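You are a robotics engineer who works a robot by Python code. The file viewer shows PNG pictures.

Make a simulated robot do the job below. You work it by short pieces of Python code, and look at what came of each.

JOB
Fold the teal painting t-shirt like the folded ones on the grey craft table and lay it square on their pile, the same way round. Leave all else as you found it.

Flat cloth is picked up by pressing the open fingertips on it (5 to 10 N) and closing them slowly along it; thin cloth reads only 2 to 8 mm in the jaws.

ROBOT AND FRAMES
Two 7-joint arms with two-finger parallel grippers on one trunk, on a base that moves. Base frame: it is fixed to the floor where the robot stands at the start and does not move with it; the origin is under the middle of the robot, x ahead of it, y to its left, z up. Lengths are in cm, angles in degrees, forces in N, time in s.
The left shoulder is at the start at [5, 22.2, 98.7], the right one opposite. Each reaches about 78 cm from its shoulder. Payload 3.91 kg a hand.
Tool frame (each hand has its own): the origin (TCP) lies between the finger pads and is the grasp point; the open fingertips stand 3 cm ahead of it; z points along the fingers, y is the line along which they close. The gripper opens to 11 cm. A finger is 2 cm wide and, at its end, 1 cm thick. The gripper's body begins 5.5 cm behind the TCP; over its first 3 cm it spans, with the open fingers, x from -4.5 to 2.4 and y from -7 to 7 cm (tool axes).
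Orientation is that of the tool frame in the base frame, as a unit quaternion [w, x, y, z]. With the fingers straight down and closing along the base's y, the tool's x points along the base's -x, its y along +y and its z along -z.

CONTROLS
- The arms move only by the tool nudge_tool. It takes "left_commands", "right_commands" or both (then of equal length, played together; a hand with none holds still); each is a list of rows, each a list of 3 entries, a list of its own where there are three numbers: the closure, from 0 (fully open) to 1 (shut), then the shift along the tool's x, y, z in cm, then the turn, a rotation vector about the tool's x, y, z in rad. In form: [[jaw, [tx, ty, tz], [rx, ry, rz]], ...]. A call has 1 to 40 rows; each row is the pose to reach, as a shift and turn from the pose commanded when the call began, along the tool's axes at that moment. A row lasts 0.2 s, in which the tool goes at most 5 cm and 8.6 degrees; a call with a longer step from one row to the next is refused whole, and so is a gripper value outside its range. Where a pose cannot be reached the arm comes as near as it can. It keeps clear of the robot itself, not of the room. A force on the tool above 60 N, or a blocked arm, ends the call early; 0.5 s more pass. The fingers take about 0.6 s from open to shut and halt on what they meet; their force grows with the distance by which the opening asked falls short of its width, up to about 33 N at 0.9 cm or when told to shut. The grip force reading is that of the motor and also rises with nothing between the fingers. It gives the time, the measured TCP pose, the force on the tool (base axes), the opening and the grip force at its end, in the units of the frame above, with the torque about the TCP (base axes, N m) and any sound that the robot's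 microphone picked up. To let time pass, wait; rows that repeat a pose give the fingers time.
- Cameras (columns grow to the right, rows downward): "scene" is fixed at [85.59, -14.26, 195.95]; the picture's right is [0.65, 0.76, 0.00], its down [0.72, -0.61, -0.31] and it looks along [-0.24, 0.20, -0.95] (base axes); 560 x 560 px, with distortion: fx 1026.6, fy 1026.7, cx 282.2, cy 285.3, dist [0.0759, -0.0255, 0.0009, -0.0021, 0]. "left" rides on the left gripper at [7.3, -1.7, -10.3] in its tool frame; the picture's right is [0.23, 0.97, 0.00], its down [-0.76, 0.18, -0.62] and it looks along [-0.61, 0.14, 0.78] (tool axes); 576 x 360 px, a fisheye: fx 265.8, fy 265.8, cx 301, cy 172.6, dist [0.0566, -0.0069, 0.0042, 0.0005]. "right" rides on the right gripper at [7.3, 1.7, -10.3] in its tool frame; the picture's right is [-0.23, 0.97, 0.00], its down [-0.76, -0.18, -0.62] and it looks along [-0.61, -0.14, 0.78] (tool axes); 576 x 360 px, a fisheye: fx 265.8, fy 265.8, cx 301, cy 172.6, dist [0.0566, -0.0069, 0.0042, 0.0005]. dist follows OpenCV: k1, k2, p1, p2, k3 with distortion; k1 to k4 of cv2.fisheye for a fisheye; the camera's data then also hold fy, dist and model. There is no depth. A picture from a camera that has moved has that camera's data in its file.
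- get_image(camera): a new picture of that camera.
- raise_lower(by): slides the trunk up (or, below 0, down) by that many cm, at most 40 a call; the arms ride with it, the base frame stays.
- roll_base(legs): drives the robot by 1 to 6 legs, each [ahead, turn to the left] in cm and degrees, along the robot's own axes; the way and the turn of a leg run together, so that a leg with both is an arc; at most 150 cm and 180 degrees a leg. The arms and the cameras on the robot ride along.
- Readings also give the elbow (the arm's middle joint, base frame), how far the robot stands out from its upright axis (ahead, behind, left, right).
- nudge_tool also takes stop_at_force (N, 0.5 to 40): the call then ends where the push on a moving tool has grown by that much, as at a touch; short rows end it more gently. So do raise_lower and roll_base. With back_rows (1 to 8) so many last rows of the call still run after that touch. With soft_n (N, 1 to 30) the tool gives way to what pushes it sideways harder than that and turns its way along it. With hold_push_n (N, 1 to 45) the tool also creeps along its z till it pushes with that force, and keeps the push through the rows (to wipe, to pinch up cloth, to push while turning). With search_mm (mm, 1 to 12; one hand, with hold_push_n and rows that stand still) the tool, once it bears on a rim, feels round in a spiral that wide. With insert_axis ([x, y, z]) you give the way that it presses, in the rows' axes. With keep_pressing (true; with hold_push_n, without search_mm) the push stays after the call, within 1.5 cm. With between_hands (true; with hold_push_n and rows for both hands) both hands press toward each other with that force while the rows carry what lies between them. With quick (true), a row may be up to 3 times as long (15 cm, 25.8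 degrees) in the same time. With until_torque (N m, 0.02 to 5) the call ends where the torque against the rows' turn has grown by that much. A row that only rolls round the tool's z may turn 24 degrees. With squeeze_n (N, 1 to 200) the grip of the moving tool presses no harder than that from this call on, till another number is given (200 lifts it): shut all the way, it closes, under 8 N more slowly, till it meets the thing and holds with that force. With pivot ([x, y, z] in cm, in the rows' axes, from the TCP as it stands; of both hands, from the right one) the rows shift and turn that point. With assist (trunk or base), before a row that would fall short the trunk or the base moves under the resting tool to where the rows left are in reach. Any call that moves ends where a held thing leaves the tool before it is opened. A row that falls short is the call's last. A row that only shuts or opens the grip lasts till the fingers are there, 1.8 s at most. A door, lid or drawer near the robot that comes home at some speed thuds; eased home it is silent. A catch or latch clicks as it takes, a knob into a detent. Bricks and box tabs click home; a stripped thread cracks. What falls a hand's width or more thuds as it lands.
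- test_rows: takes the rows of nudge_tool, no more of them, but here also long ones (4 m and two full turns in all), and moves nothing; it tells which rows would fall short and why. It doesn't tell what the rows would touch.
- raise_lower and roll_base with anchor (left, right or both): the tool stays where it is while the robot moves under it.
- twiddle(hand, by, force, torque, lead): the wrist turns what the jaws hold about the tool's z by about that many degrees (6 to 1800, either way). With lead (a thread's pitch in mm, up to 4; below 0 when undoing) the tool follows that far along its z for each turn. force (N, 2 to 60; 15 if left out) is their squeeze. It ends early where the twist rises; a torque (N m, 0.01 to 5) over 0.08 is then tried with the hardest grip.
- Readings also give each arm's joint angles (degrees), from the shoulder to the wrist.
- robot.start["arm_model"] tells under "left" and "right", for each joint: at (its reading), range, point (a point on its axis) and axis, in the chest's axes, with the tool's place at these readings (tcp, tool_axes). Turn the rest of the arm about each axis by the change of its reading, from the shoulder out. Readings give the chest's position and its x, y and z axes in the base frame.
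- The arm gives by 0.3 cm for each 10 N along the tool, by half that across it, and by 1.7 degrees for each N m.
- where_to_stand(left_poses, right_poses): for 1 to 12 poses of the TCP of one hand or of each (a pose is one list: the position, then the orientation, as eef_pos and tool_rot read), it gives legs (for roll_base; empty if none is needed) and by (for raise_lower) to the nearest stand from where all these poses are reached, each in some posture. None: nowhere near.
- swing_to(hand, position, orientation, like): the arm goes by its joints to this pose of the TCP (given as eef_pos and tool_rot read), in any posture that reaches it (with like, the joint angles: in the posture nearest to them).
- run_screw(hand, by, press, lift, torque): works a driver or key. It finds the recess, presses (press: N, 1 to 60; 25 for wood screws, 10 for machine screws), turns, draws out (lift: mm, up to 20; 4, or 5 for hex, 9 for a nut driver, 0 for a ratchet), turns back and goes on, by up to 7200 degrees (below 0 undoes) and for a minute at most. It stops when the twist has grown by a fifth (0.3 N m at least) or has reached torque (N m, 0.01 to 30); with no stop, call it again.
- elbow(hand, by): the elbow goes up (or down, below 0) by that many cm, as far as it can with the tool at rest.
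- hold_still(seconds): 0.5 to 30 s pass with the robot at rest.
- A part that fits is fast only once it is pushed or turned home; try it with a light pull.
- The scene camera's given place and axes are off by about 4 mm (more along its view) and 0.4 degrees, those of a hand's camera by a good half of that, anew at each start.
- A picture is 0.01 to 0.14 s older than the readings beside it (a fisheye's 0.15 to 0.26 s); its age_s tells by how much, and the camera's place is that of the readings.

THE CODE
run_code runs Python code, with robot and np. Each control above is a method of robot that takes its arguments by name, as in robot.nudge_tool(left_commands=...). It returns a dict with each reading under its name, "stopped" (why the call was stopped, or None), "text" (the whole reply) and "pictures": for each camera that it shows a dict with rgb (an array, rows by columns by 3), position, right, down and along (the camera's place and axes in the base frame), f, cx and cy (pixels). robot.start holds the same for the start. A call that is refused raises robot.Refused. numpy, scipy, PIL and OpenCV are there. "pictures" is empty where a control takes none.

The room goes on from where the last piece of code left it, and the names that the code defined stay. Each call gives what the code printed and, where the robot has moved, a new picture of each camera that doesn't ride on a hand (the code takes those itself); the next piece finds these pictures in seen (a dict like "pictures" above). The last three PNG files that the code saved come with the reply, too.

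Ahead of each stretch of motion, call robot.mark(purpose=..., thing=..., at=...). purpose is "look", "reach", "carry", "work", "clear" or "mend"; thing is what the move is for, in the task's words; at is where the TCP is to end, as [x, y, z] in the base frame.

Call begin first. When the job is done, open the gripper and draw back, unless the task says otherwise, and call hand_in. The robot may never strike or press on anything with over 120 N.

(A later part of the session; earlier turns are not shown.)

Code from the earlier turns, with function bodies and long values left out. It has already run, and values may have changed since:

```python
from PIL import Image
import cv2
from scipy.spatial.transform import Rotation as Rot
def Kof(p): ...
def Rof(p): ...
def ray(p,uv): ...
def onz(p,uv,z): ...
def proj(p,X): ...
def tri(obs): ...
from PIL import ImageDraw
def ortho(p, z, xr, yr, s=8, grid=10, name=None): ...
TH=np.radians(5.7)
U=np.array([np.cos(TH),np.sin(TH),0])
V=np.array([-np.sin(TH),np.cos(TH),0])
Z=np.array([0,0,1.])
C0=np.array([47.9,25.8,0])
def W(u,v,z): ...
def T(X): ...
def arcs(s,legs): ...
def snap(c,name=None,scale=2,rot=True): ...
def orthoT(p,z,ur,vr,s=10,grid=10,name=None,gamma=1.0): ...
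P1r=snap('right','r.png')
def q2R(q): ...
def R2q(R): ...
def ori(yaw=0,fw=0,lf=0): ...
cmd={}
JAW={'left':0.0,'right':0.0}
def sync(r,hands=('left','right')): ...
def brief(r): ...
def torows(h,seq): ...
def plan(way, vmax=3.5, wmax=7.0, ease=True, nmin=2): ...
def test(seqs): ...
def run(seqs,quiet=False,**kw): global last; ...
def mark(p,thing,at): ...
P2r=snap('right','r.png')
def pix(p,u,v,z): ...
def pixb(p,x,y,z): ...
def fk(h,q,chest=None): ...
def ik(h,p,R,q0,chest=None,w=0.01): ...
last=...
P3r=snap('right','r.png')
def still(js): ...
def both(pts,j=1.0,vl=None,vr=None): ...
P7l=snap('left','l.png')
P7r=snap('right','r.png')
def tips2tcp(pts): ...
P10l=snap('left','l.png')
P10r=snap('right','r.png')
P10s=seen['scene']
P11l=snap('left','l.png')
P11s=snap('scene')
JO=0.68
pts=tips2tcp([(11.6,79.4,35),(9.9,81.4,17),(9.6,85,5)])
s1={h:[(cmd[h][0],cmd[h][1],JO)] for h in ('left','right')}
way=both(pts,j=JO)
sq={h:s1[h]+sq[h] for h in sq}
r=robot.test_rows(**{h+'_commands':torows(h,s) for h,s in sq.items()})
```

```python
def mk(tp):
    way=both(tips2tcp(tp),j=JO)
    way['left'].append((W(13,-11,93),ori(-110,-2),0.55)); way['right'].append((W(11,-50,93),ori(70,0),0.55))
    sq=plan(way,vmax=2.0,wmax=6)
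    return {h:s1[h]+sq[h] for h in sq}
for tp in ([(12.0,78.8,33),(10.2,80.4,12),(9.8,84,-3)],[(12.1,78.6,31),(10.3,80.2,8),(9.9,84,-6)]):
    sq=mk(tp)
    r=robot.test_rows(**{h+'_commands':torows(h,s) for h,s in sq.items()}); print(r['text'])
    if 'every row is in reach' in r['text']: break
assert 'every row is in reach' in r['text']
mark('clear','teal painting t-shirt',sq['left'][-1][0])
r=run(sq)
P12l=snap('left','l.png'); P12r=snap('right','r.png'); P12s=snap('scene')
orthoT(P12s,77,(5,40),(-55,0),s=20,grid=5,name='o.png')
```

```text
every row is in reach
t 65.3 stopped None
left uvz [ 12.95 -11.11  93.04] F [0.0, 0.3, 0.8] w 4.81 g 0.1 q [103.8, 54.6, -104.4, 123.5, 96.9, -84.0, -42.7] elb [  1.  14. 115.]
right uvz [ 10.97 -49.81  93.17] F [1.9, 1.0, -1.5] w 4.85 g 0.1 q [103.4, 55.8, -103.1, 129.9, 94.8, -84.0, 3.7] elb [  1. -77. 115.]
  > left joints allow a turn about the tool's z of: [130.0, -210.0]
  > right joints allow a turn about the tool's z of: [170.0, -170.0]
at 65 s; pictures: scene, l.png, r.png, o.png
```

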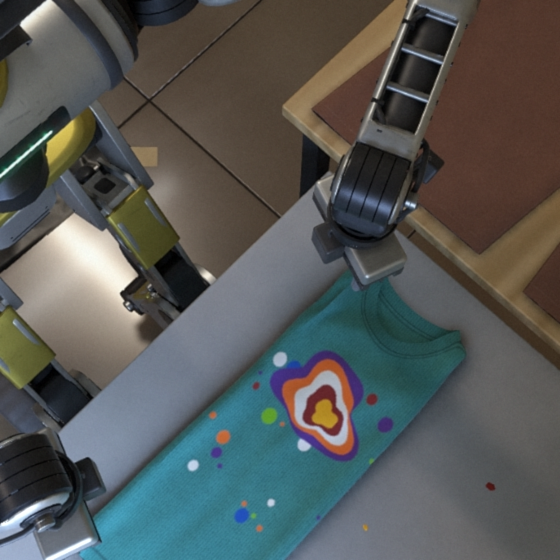

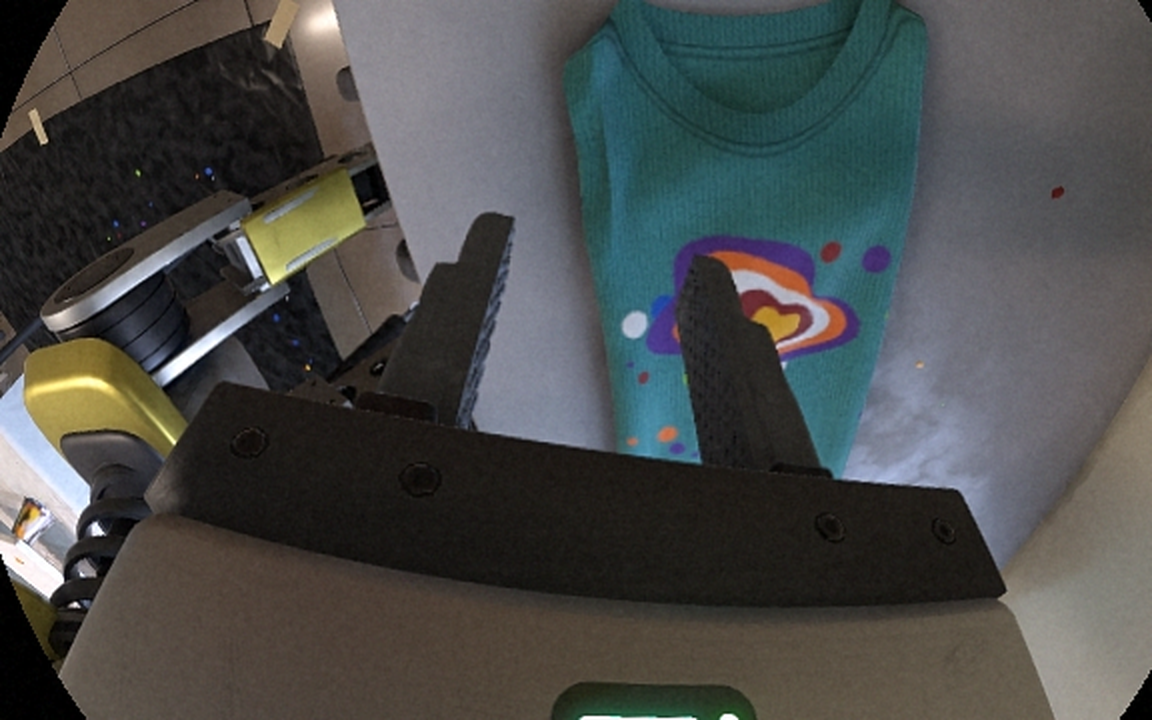

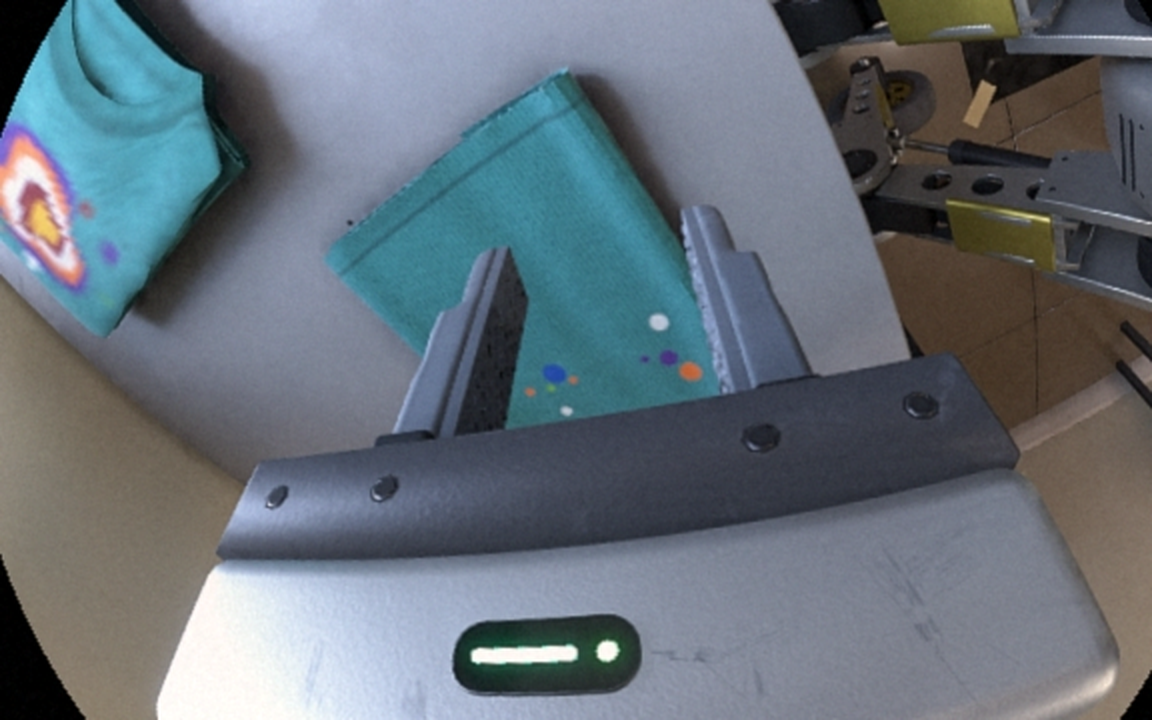

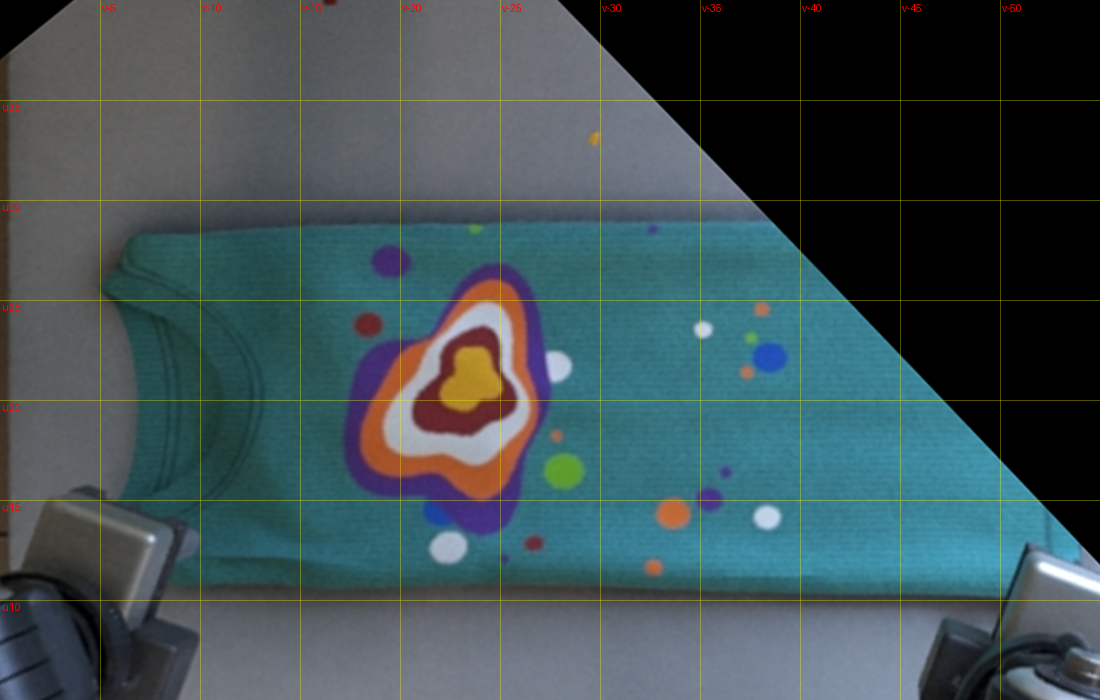

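```python
print('hem',T(onz(P12r,[(284,34),(163,128)],77)).round(2))
for nm,a,b in (('pile near-left top',(108,85),(P1r,(244,172))),('collar L',(100,37),(P1r,(217,164)))):
    X,e=tri([(P12r,a),b]); print(nm,T(X).round(1),e)
a=orthoT(P12r,79.6,(15,55),(-90,-50),s=16,grid=5); b=orthoT(P2r,79.6,(15,55),(-90,-50),s=16,grid=5)
I=Image.new('RGB',(1280,640)); I.paste(a,(0,0)); I.paste(b,(640,0)); I.save('o.png')
a=orthoT(P0right,0,(-110,70),(-220,30),s=3,grid=20,gamma=0.6); b=orthoT(P1r,0,(-110,70),(-220,30),s=3,grid=20,gamma=0.6)
I=Image.new('RGB',(1500,540)); I.paste(a,(0,0)); I.paste(b,(750,0)); I.save('f.png')
# side view of the trunk: plane v=const
def side(p,v,ur,zr,s=8):
    us=np.arange(ur[0],ur[1],1/s); zs=np.arange(zr[1],zr[0],-1/s); Uu,Zz=np.meshgrid(us,zs)
    uv=proj(p,C0+Uu.reshape(-1,1)*U+v*V+Zz.reshape(-1,1)*Z).astype(np.float32)
    im=cv2.remap(np.ascontiguousarray(p['rgb']),uv[:,0].reshape(Uu.shape),uv[:,1].reshape(Uu.shape),cv2.INTER_CUBIC)
    I=Image.fromarray((255*(im/255.)**0.6).astype(np.uint8)); d=ImageDraw.Draw(I,'RGBA')
    for u in range(int(np.ceil(ur[0]/10)*10),ur[1],10): d.line([((u-ur[0])*s,0),((u-ur[0])*s,I.size[1])],fill=(255,255,0,90)); d.text(((u-ur[0])*s+2,2),'u%d'%u,fill=(255,0,0))
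    for z in range(int(np.ceil(zr[0]/10)*10),zr[1],10): d.line([(0,(zr[1]-z)*s),(I.size[0],(zr[1]-z)*s)],fill=(255,255,0,90)); d.text((2,(zr[1]-z)*s),'z%d'%z,fill=(255,0,0))
    return I
I=Image.new('RGB',(1600,800))
for i,p in enumerate((P11l,P10r,P7l,P7r)): I.paste(side(p,-31,(-40,10),(25,125)),(400*i,0))
I.save('t.png')
print(T(last['chest position']),last['robot x, y, heading'])
```

```text
hem [[ 10.42 -53.48  77.  ]
 [ 28.41 -53.48  77.  ]]
pile near-left top [ 26.9 -61.1  80.3] [0.21, 0.21]
collar L [ 27.7 -67.1  75.1] [0.06, 0.06]
[-22.29801109 -31.08908492 111.32      ] [28.51, -7.53, 6.4]
at 65 s; pictures: o.png, f.png, t.png
```

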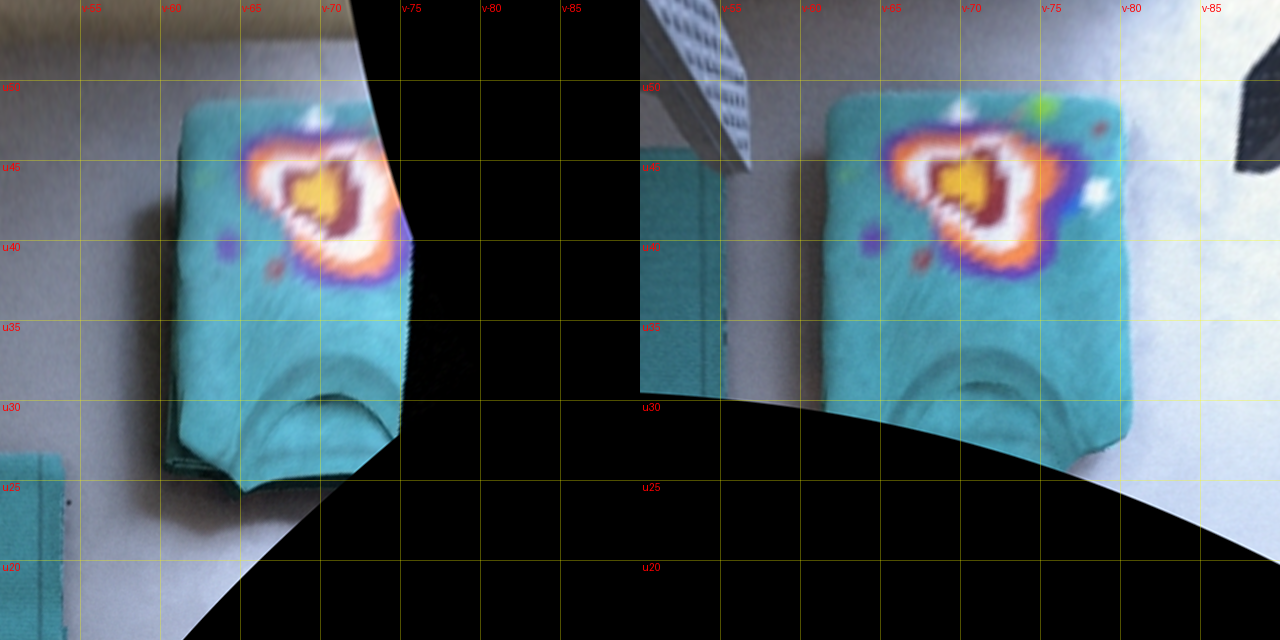

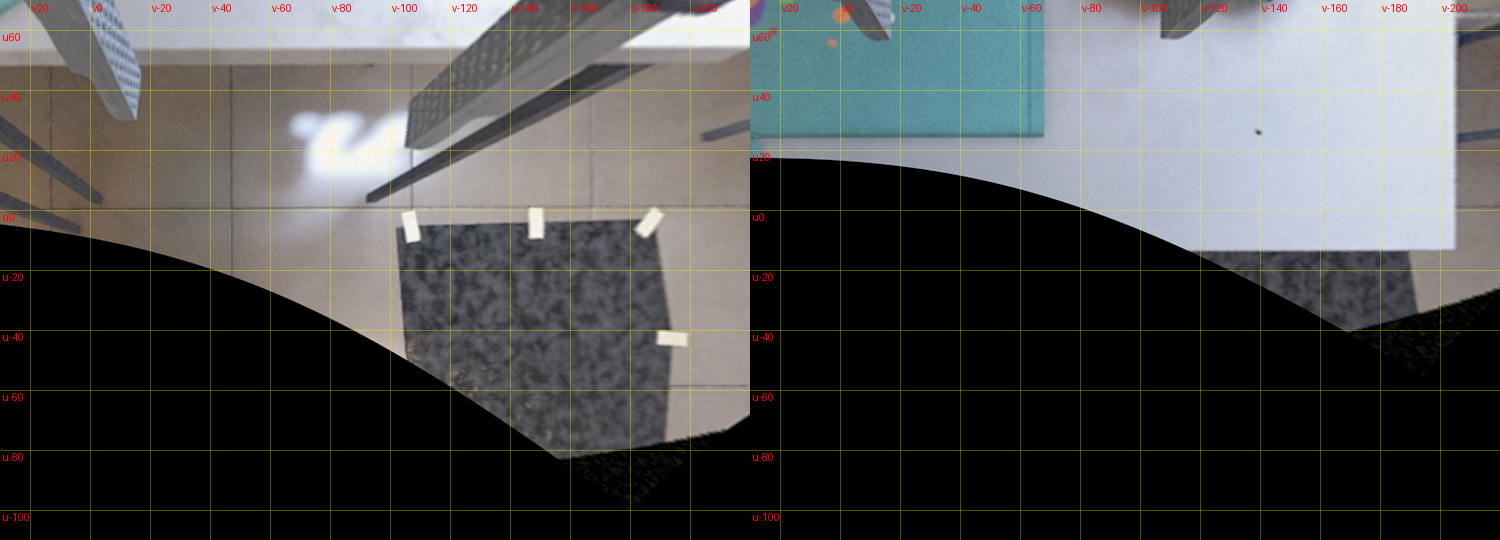

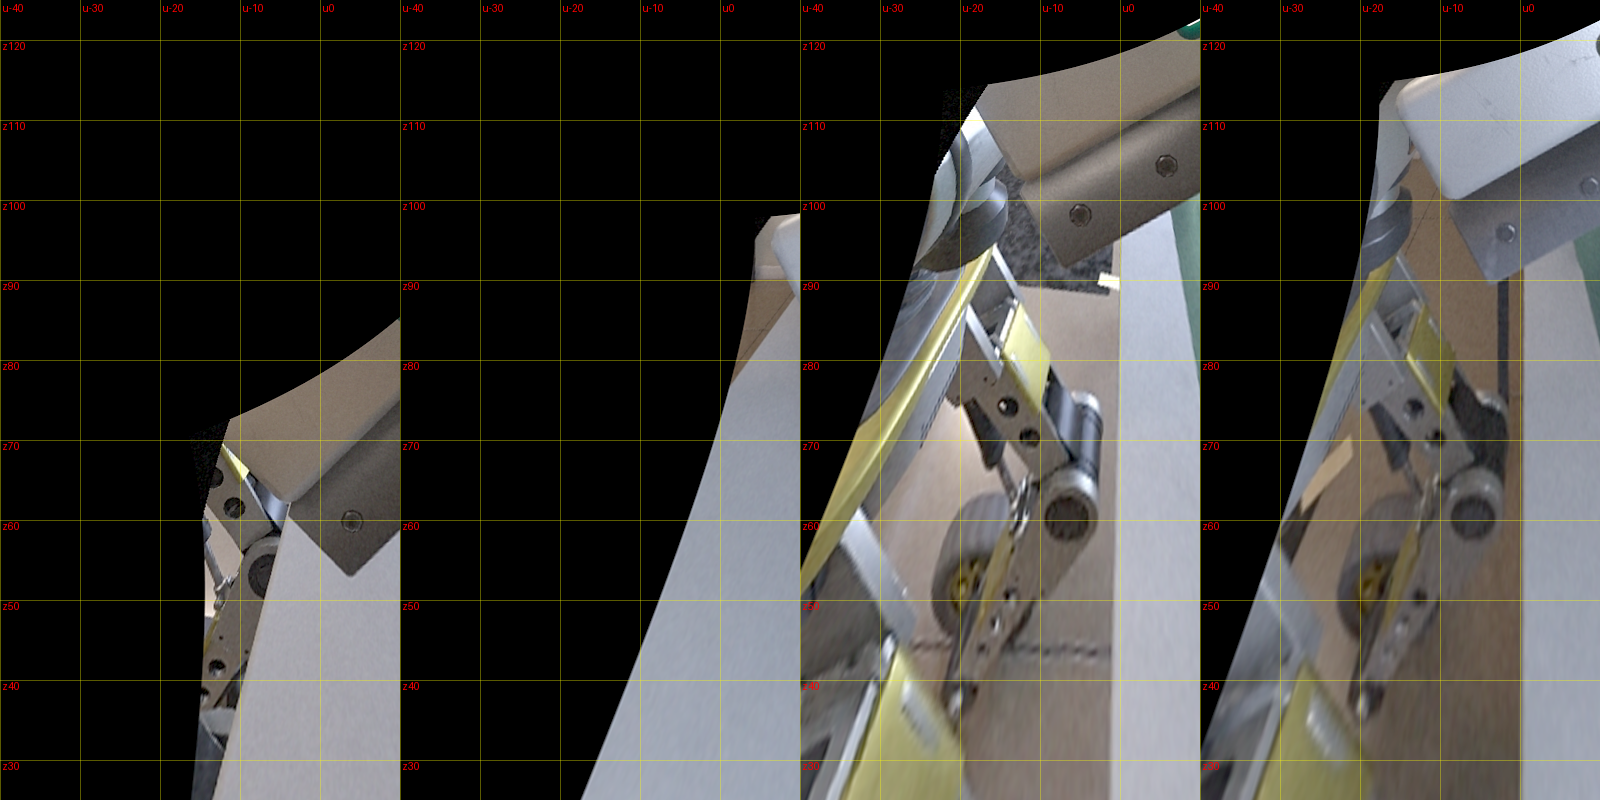

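```python
I=Image.new('RGB',(1500,1080))
for i,p in enumerate((P12l,P7l,P3r,P12r)): I.paste(orthoT(p,0,(-140,40),(-190,60),s=3,grid=20,gamma=0.6),(750*(i%2),540*(i//2)))
I.save('f.png')
from scipy.optimize import minimize
foot=np.array([[10,29],[10,-29],[-10,29],[-10,-29],[20,17],[20,-17],[-29,17],[-29,-17]]); top=np.array([[9,0],[7,17],[7,-17],[-29,15],[-29,-15],[-10,20],[-10,-20]])
def clear(legs,s=(-22.3,-31.1,0.7)):
    m=[99,99,99]
    for d,a in legs:
        for t in np.linspace(0,1,15):
            x,y,h=arcs(s,[[d*t,a*t]]); c,sn=np.cos(np.radians(h)),np.sin(np.radians(h)); Rm=np.array([[c,-sn],[sn,c]])
            F=foot@Rm.T+[x,y]; Tp=top@Rm.T+[x,y]
            for L in ((3,-3),(4,-92),(-6.5,3.9)): m[0]=min(m[0],np.linalg.norm(F-L,axis=1).min()-2.5)
            m[1]=min(m[1],-Tp[:,0].max())
            m[2]=min(m[2],np.hypot(np.maximum(-10.3-Tp[:,0],0),np.maximum(1.9-Tp[:,1],0)).min())
        s=arcs(s,[[d,a]])
    return np.round(m,1),np.round(s,1)
for legs in ([[-18,-30],[0,-45],[28,0],[17,74.3],[0.01,0]],[[-20,-25],[0,-45],[27,0],[20,69.3]],[[-24,-25],[0,-45],[28,0],[20,69.3]],[[-25,40],[-12,-40],[20,-60],[25,59.3]],[[-27,-20],[12,-60],[18,0],[18,79.3]]):
    print(legs,clear(legs))
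```

```text
[[-18, -30], [0, -45], [28, 0], [17, 74.3], [0.01, 0]] (array([ 6. , 10.3, 16.7]), array([-19.3, -63.2,   0. ]))
[[-20, -25], [0, -45], [27, 0], [20, 69.3]] (array([ 6. ,  7.7, 16.7]), array([-16.7, -63. ,   0. ]))
[[-24, -25], [0, -45], [28, 0], [20, 69.3]] (array([ 6. , 11.2, 16.7]), array([-20.2, -63.1,   0. ]))
[[-25, 40], [-12, -40], [20, -60], [25, 59.3]] (array([ 6. ,  9.8, 16.7]), array([-18.8, -65.1,   0. ]))
[[-27, -20], [12, -60], [18, 0], [18, 79.3]] (array([ 6. , 13.3, 16.7]), array([-25.2, -63.7,   0. ]))
at 65 s; pictures: f.png
```

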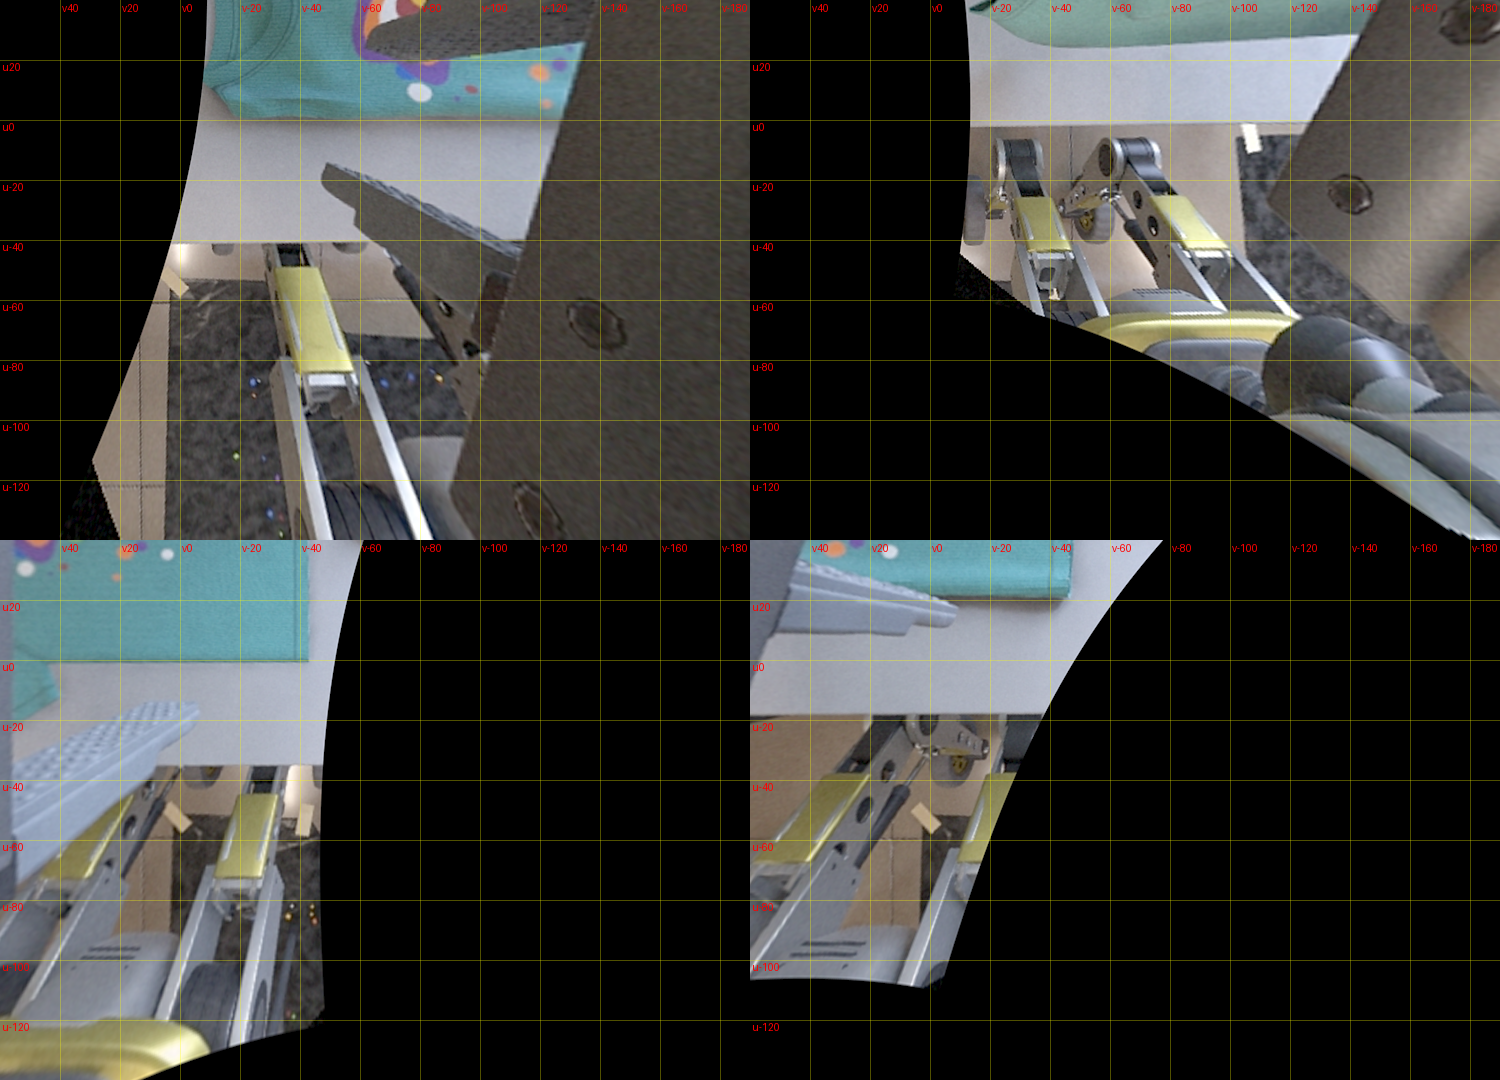

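```python
VM=-29.6; JM=0.48
way={'left':[(W(25,-25,87),ori(-165,-8),JM),(W(27.0,VM,83),ori(-180,-8),JM),(W(27.0,VM,80.6),ori(-180,-8),JM)],
     'right':[(W(12,-34,87),ori(15,8),JM),(W(12.5,VM,83),ori(0,8),JM),(W(12.5,VM,80.6),ori(0,8),JM)]}
sq=plan(way,vmax=3.2)
r=robot.test_rows(**{h+'_commands':torows(h,s) for h,s in sq.items()}); print(r['text'])
# also test what follows: lift and quarter turn
def pair(u,v,z,yaw,fw=0,half=6.85,side=8,j=1.0):
    # tips' midpoint (u,v,z); yaw=-90: pick pose, yaw=0: hands side by side
    G=Rot.from_rotvec(Z*np.radians(yaw))*Rot.from_rotvec(-V*np.radians(fw)); out={}
    for h,sg in (('left',1),('right',-1)):
        R=G*ori(-90*sg,0,-side*sg); tip=W(u,v,z)+G.apply(V*half*sg)
        out[h]=(tip-3*R.apply([0,0,1]),R,j)
    return out
pp=pair(19.75,VM,77.6,-90)
print([(T(pp[h][0]).round(2),np.degrees((pp[h][1].inv()*way[h][-1][1]).magnitude())) for h in pp])
fol=[pair(19.75,VM,92,-90),pair(19,VM,104,-80),pair(17,-31,106,-40),pair(15,-31,106,0)]
r2=robot.test_rows(**{h+'_commands':torows(h,list(way[h])+[f[h] for f in fol]) for h in way}); print(r2['text'])
```

```text
every row is in reach
[(array([ 27.02, -29.6 ,  80.57]), np.float64(1.0002125238037892e-16)), (array([ 12.48, -29.6 ,  80.57]), np.float64(1.2017957526662715e-14))]
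every row is in reach
at 65 s; pictures: scene
```

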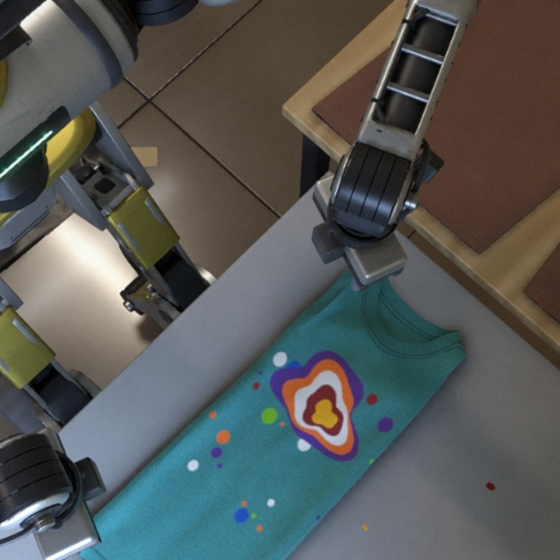

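```python
for ub,vb,zc in ((-14,-68,111.3),(-14,-68,103),(-16,-69,103)):
    ch=(W(ub,vb,zc),Rot.from_rotvec(Z*TH))
    for u,z,fw in ((22,104,0),(46,82.5,0),(46,82.5,8),(50,83.5,18)):
        pp=pair(u,-70.9,z,0,fw); s=''
        for h in pp:
            q,e=ik(h,pp[h][0],pp[h][1],np.array([110,40,-110,60,90,-70,-50.]),ch); s+=f' {h} {q.round(0)} {e:.2f}'
        print(ub,vb,zc,u,z,fw,s)
mark('reach','teal painting t-shirt',W(27,VM,79.6))
r=run(sq)
P13l=snap('left','l.png'); P13r=snap('right','r.png')
```

```text
-14 -68 111.3 22 104 0  left [ 123.   28. -100.  109.  122.  -80.  -13.] 0.02 right [ 125.   39. -101.  113.  121.  -83.  -19.] 0.02
-14 -68 111.3 46 82.5 0  left [  86.    0. -101.   32.  104.  -76.  -60.] 0.07 right [  87.   10. -102.   41.  105.  -75.  -61.] 0.04
-14 -68 111.3 46 82.5 8  left [  89.    8. -105.   51.   99.  -66.  -49.] 0.02 right [  90.   17. -106.   57.  100.  -65.  -52.] 0.01
-14 -68 111.3 50 83.5 18  left [  89.    7. -106.   49.   94.  -58.  -48.] 0.02 right [  90.   16. -107.   56.   94.  -57.  -50.] 0.01
-14 -68 103 22 104 0  left [130.  26. -95.  98. 130. -90. -17.] 0.02 right [132.  36. -97. 103. 130. -93. -22.] 0.02
-14 -68 103 46 82.5 0  left [  94.    2. -100.   35.  107.  -84.  -57.] 0.06 right [  95.   12. -101.   44.  107.  -83.  -59.] 0.03
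-14 -68 103 46 82.5 8  left [  97.    9. -103.   53.  103.  -74.  -48.] 0.02 right [  98.   18. -103.   60.  103.  -73.  -51.] 0.01
-14 -68 103 50 83.5 18  left [  97.    9. -104.   52.   97.  -66.  -48.] 0.02 right [  98.   18. -104.   58.   97.  -65.  -51.] 0.01
-16 -69 103 22 104 0  left [129.  27. -96.  95. 129. -92. -21.] 0.02 right [130.  33. -97.  98. 128. -93. -24.] 0.02
-16 -69 103 46 82.5 0  left [ 93.  -5. -98.  18. 106. -86. -67.] 0.22 right [ 93.   3. -99.  28. 106. -86. -66.] 0.10
-16 -69 103 46 82.5 8  left [  96.    7. -101.   44.  103.  -75.  -54.] 0.03 right [  96.   13. -102.   49.  104.  -75.  -56.] 0.02
-16 -69 103 50 83.5 18  left [  96.    6. -102.   42.   99.  -67.  -55.] 0.03 right [  96.   12. -103.   47.   99.  -67.  -56.] 0.02
t 68.4 stopped None
left uvz [ 27.04 -29.68  80.66] F [0.5, 2.8, 0.4] w 5.71 g 0.1 q [82.4, 4.7, -102.6, 59.3, 96.6, -79.5, -126.3] elb [ 12.  -8. 107.]
right uvz [ 12.55 -29.47  80.75] F [1.5, -0.3, 1.4] w 5.75 g 0.0 q [86.8, 10.6, -109.8, 107.3, 72.4, -73.0, 102.2] elb [ 12. -57. 109.]
  > left joints allow a turn about the tool's z of: [40.0, -300.0]
  > right joints allow a turn about the tool's z of: [100.0, -270.0]
at 68 s; pictures: scene, l.png, r.png
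```

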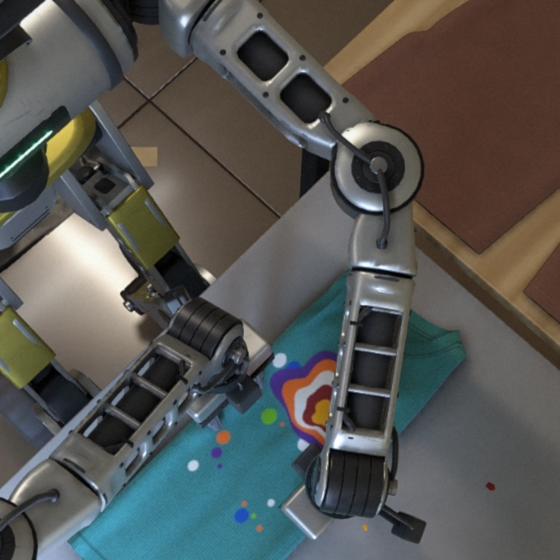

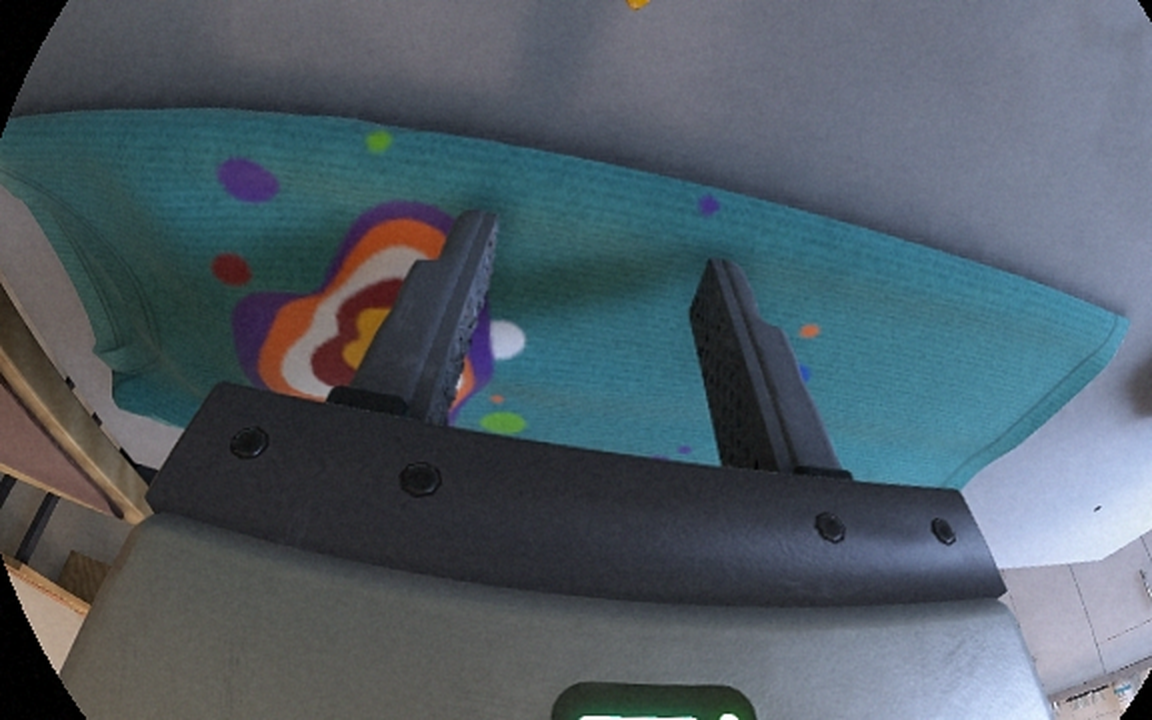

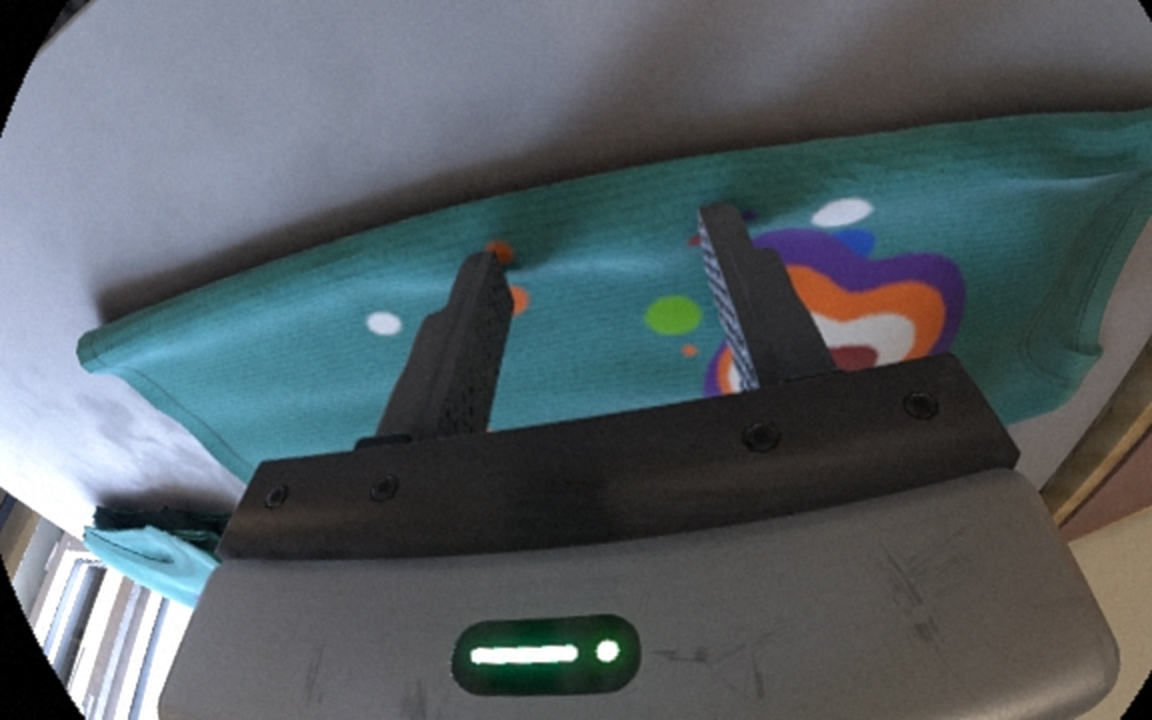

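```python
mark('work','teal painting t-shirt',W(27,VM,79.5))
r=run(still([JM]*16),hold_push_n=8,keep_pressing=True)
```

```text
t 71.7 stopped None
left uvz [ 26.97 -29.67  79.48] F [0.9, 1.0, 7.7] w 5.7 g 0.0 q [81.1, 4.5, -102.8, 58.7, 95.5, -78.3, -126.4] elb [ 12.  -8. 106.]
right uvz [ 12.7  -29.45  79.53] F [0.9, 1.0, 7.9] w 5.73 g 0.1 q [85.3, 10.2, -110.7, 105.9, 71.0, -72.1, 101.8] elb [ 12. -57. 108.]
  > left joints allow a turn about the tool's z of: [40.0, -300.0]
  > right joints allow a turn about the tool's z of: [110.0, -280.0]
at 72 s; pictures: scene
```

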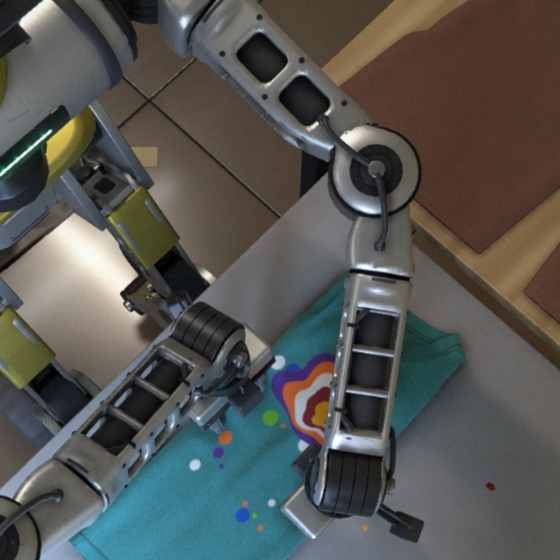

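```python
r=run(still([0.56,0.64,0.72,0.80,1.0]),hold_push_n=8)
P14l=snap('left','l.png'); P14r=snap('right','r.png')
```

```text
t 78.5 stopped None
left uvz [ 26.89 -29.72  79.48] F [0.1, 1.3, 8.3] w 0.49 g 32.7 q [81.0, 4.5, -102.6, 58.8, 95.3, -78.5, -126.1] elb [ 12.  -8. 106.]
right uvz [ 12.75 -29.39  79.53] F [2.5, -1.6, 8.4] w 0.73 g 16.0 q [85.1, 10.1, -110.5, 105.5, 71.1, -72.4, 101.5] elb [ 12. -56. 108.]
  > left joints allow a turn about the tool's z of: [40.0, -300.0]
  > right joints allow a turn about the tool's z of: [110.0, -280.0]
at 79 s; pictures: scene, l.png, r.png
```

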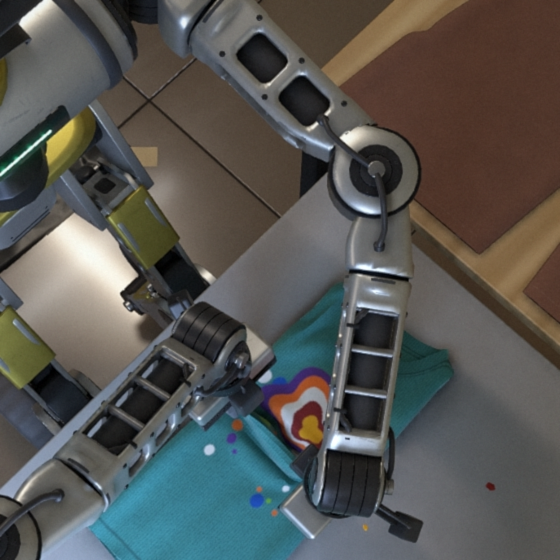

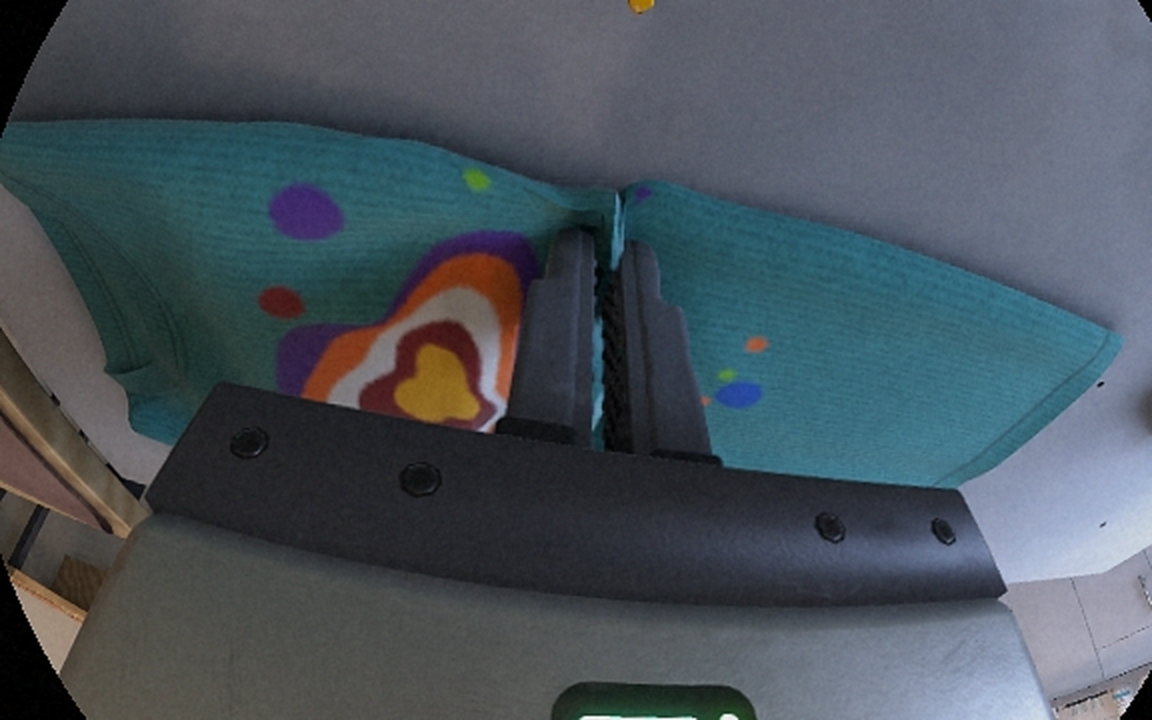

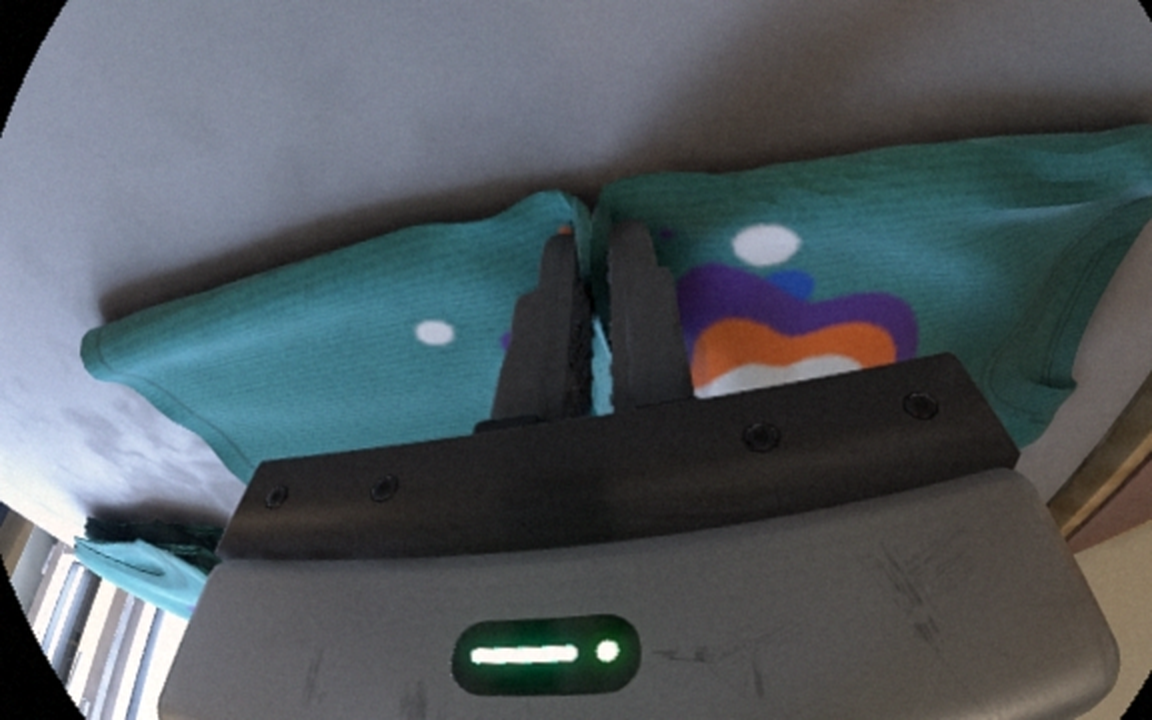

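```python
sync(last)
def pairway(lst,**kw):
    ps=[pair(*a,**kw) for a in lst]; return {h:[p[h] for p in ps] for h in ('left','right')}
HALF=6.8
mark('work','teal painting t-shirt',W(27,VM,108))
sq=plan(pairway([(19.8,-29.55,88,-90)],half=HALF),vmax=1.6)
r=run(sq)
P15l=snap('left','l.png'); P15r=snap('right','r.png')
```

```text
t 80.9 stopped None
left uvz [ 27.07 -29.43  90.67] F [-0.9, -0.1, -0.5] w 0.49 g 33.2 q [92.4, 7.7, -97.6, 65.0, 102.0, -88.8, -123.9] elb [ 12.  -7. 112.]
right uvz [ 12.53 -29.67  90.75] F [4.7, -1.8, -1.4] w 0.71 g 17.2 q [97.0, 13.6, -99.6, 112.6, 85.3, -81.1, 99.8] elb [ 12. -58. 114.]
  > left joints allow a turn about the tool's z of: [40.0, -310.0]
  > right joints allow a turn about the tool's z of: [70.0, -270.0]
at 82 s; pictures: scene, l.png, r.png
```

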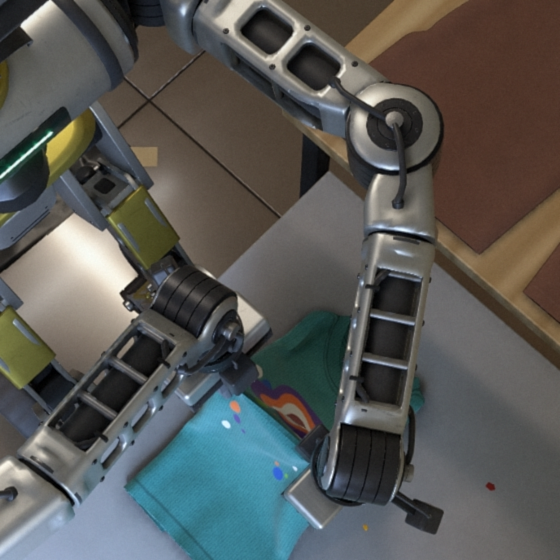

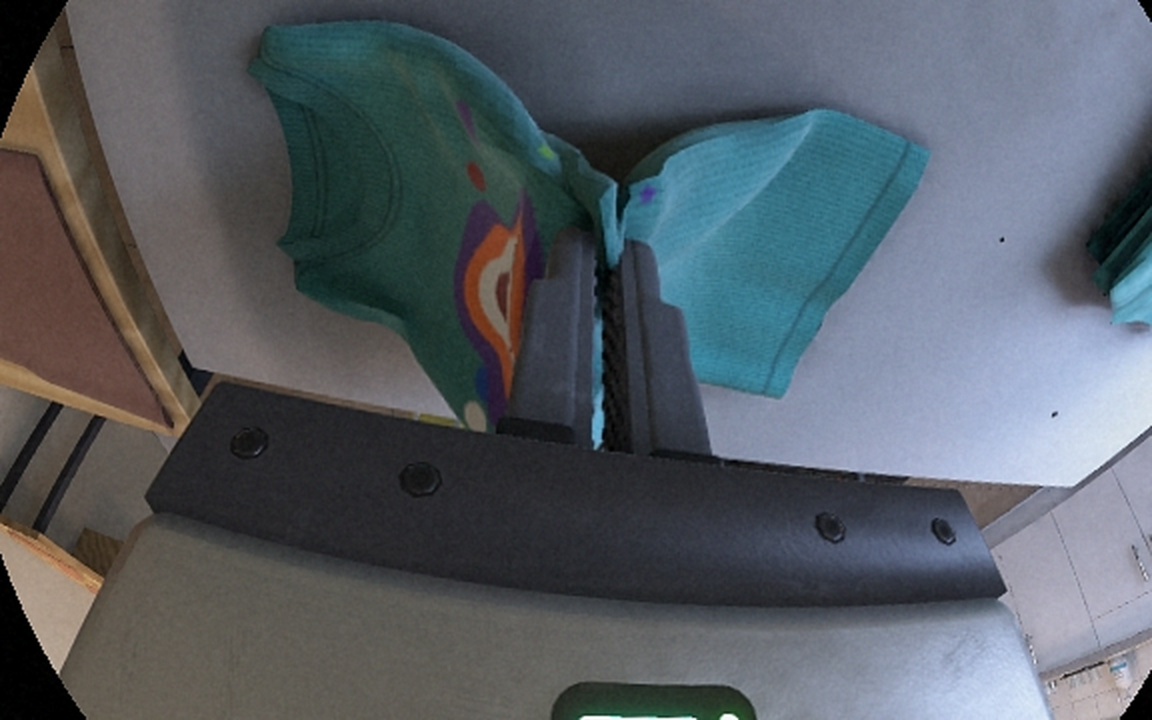

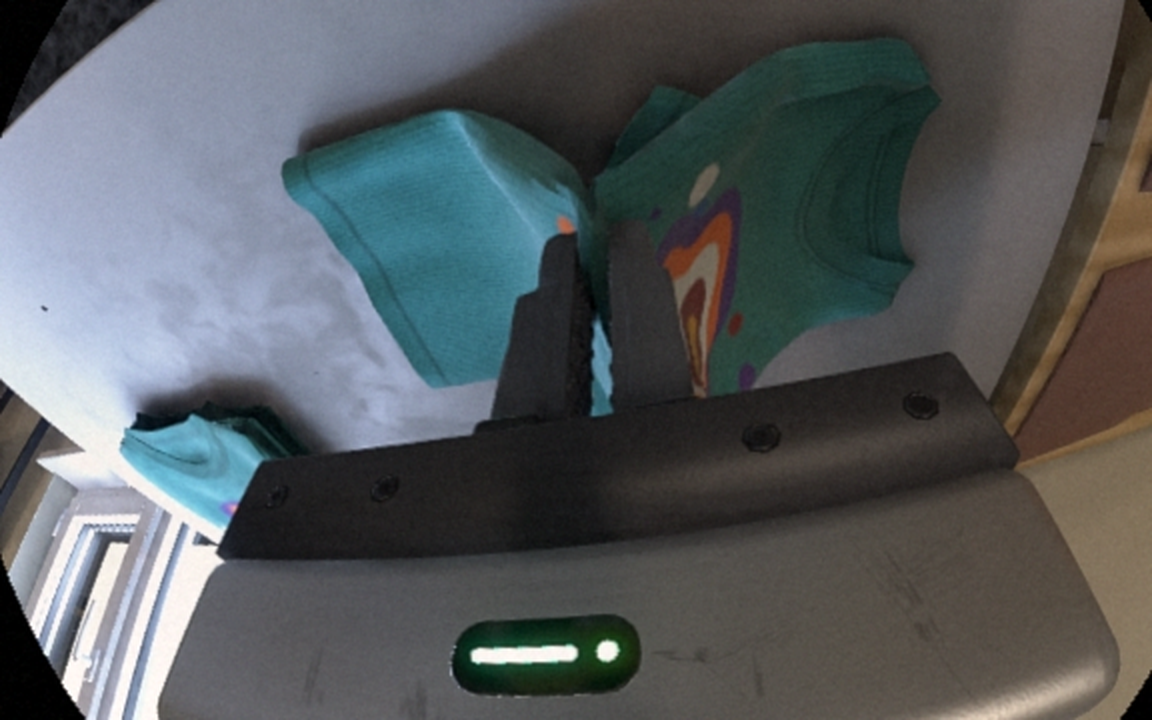

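```python
sq=plan(pairway([(19.8,-29.55,104,-90)],half=HALF),vmax=1.8)
r=run(sq)
P16l=snap('left','l.png'); P16r=snap('right','r.png')
```

```text
t 84.5 stopped None
left uvz [ 27.16 -29.44 106.69] F [-1.1, 0.8, -0.7] w 0.49 g 33.1 q [106.4, 4.6, -89.3, 56.4, 109.4, -105.3, -126.0] elb [ 11.  -8. 120.]
right uvz [ 12.59 -29.71 106.69] F [3.0, 1.3, -2.7] w 0.71 g 16.9 q [111.6, 14.3, -84.0, 105.8, 105.3, -95.0, 93.2] elb [ 10. -58. 122.]
  > left joints allow a turn about the tool's z of: [40.0, -320.0]
  > right joints allow a turn about the tool's z of: [120.0, -260.0]
at 86 s; pictures: scene, l.png, r.png
```

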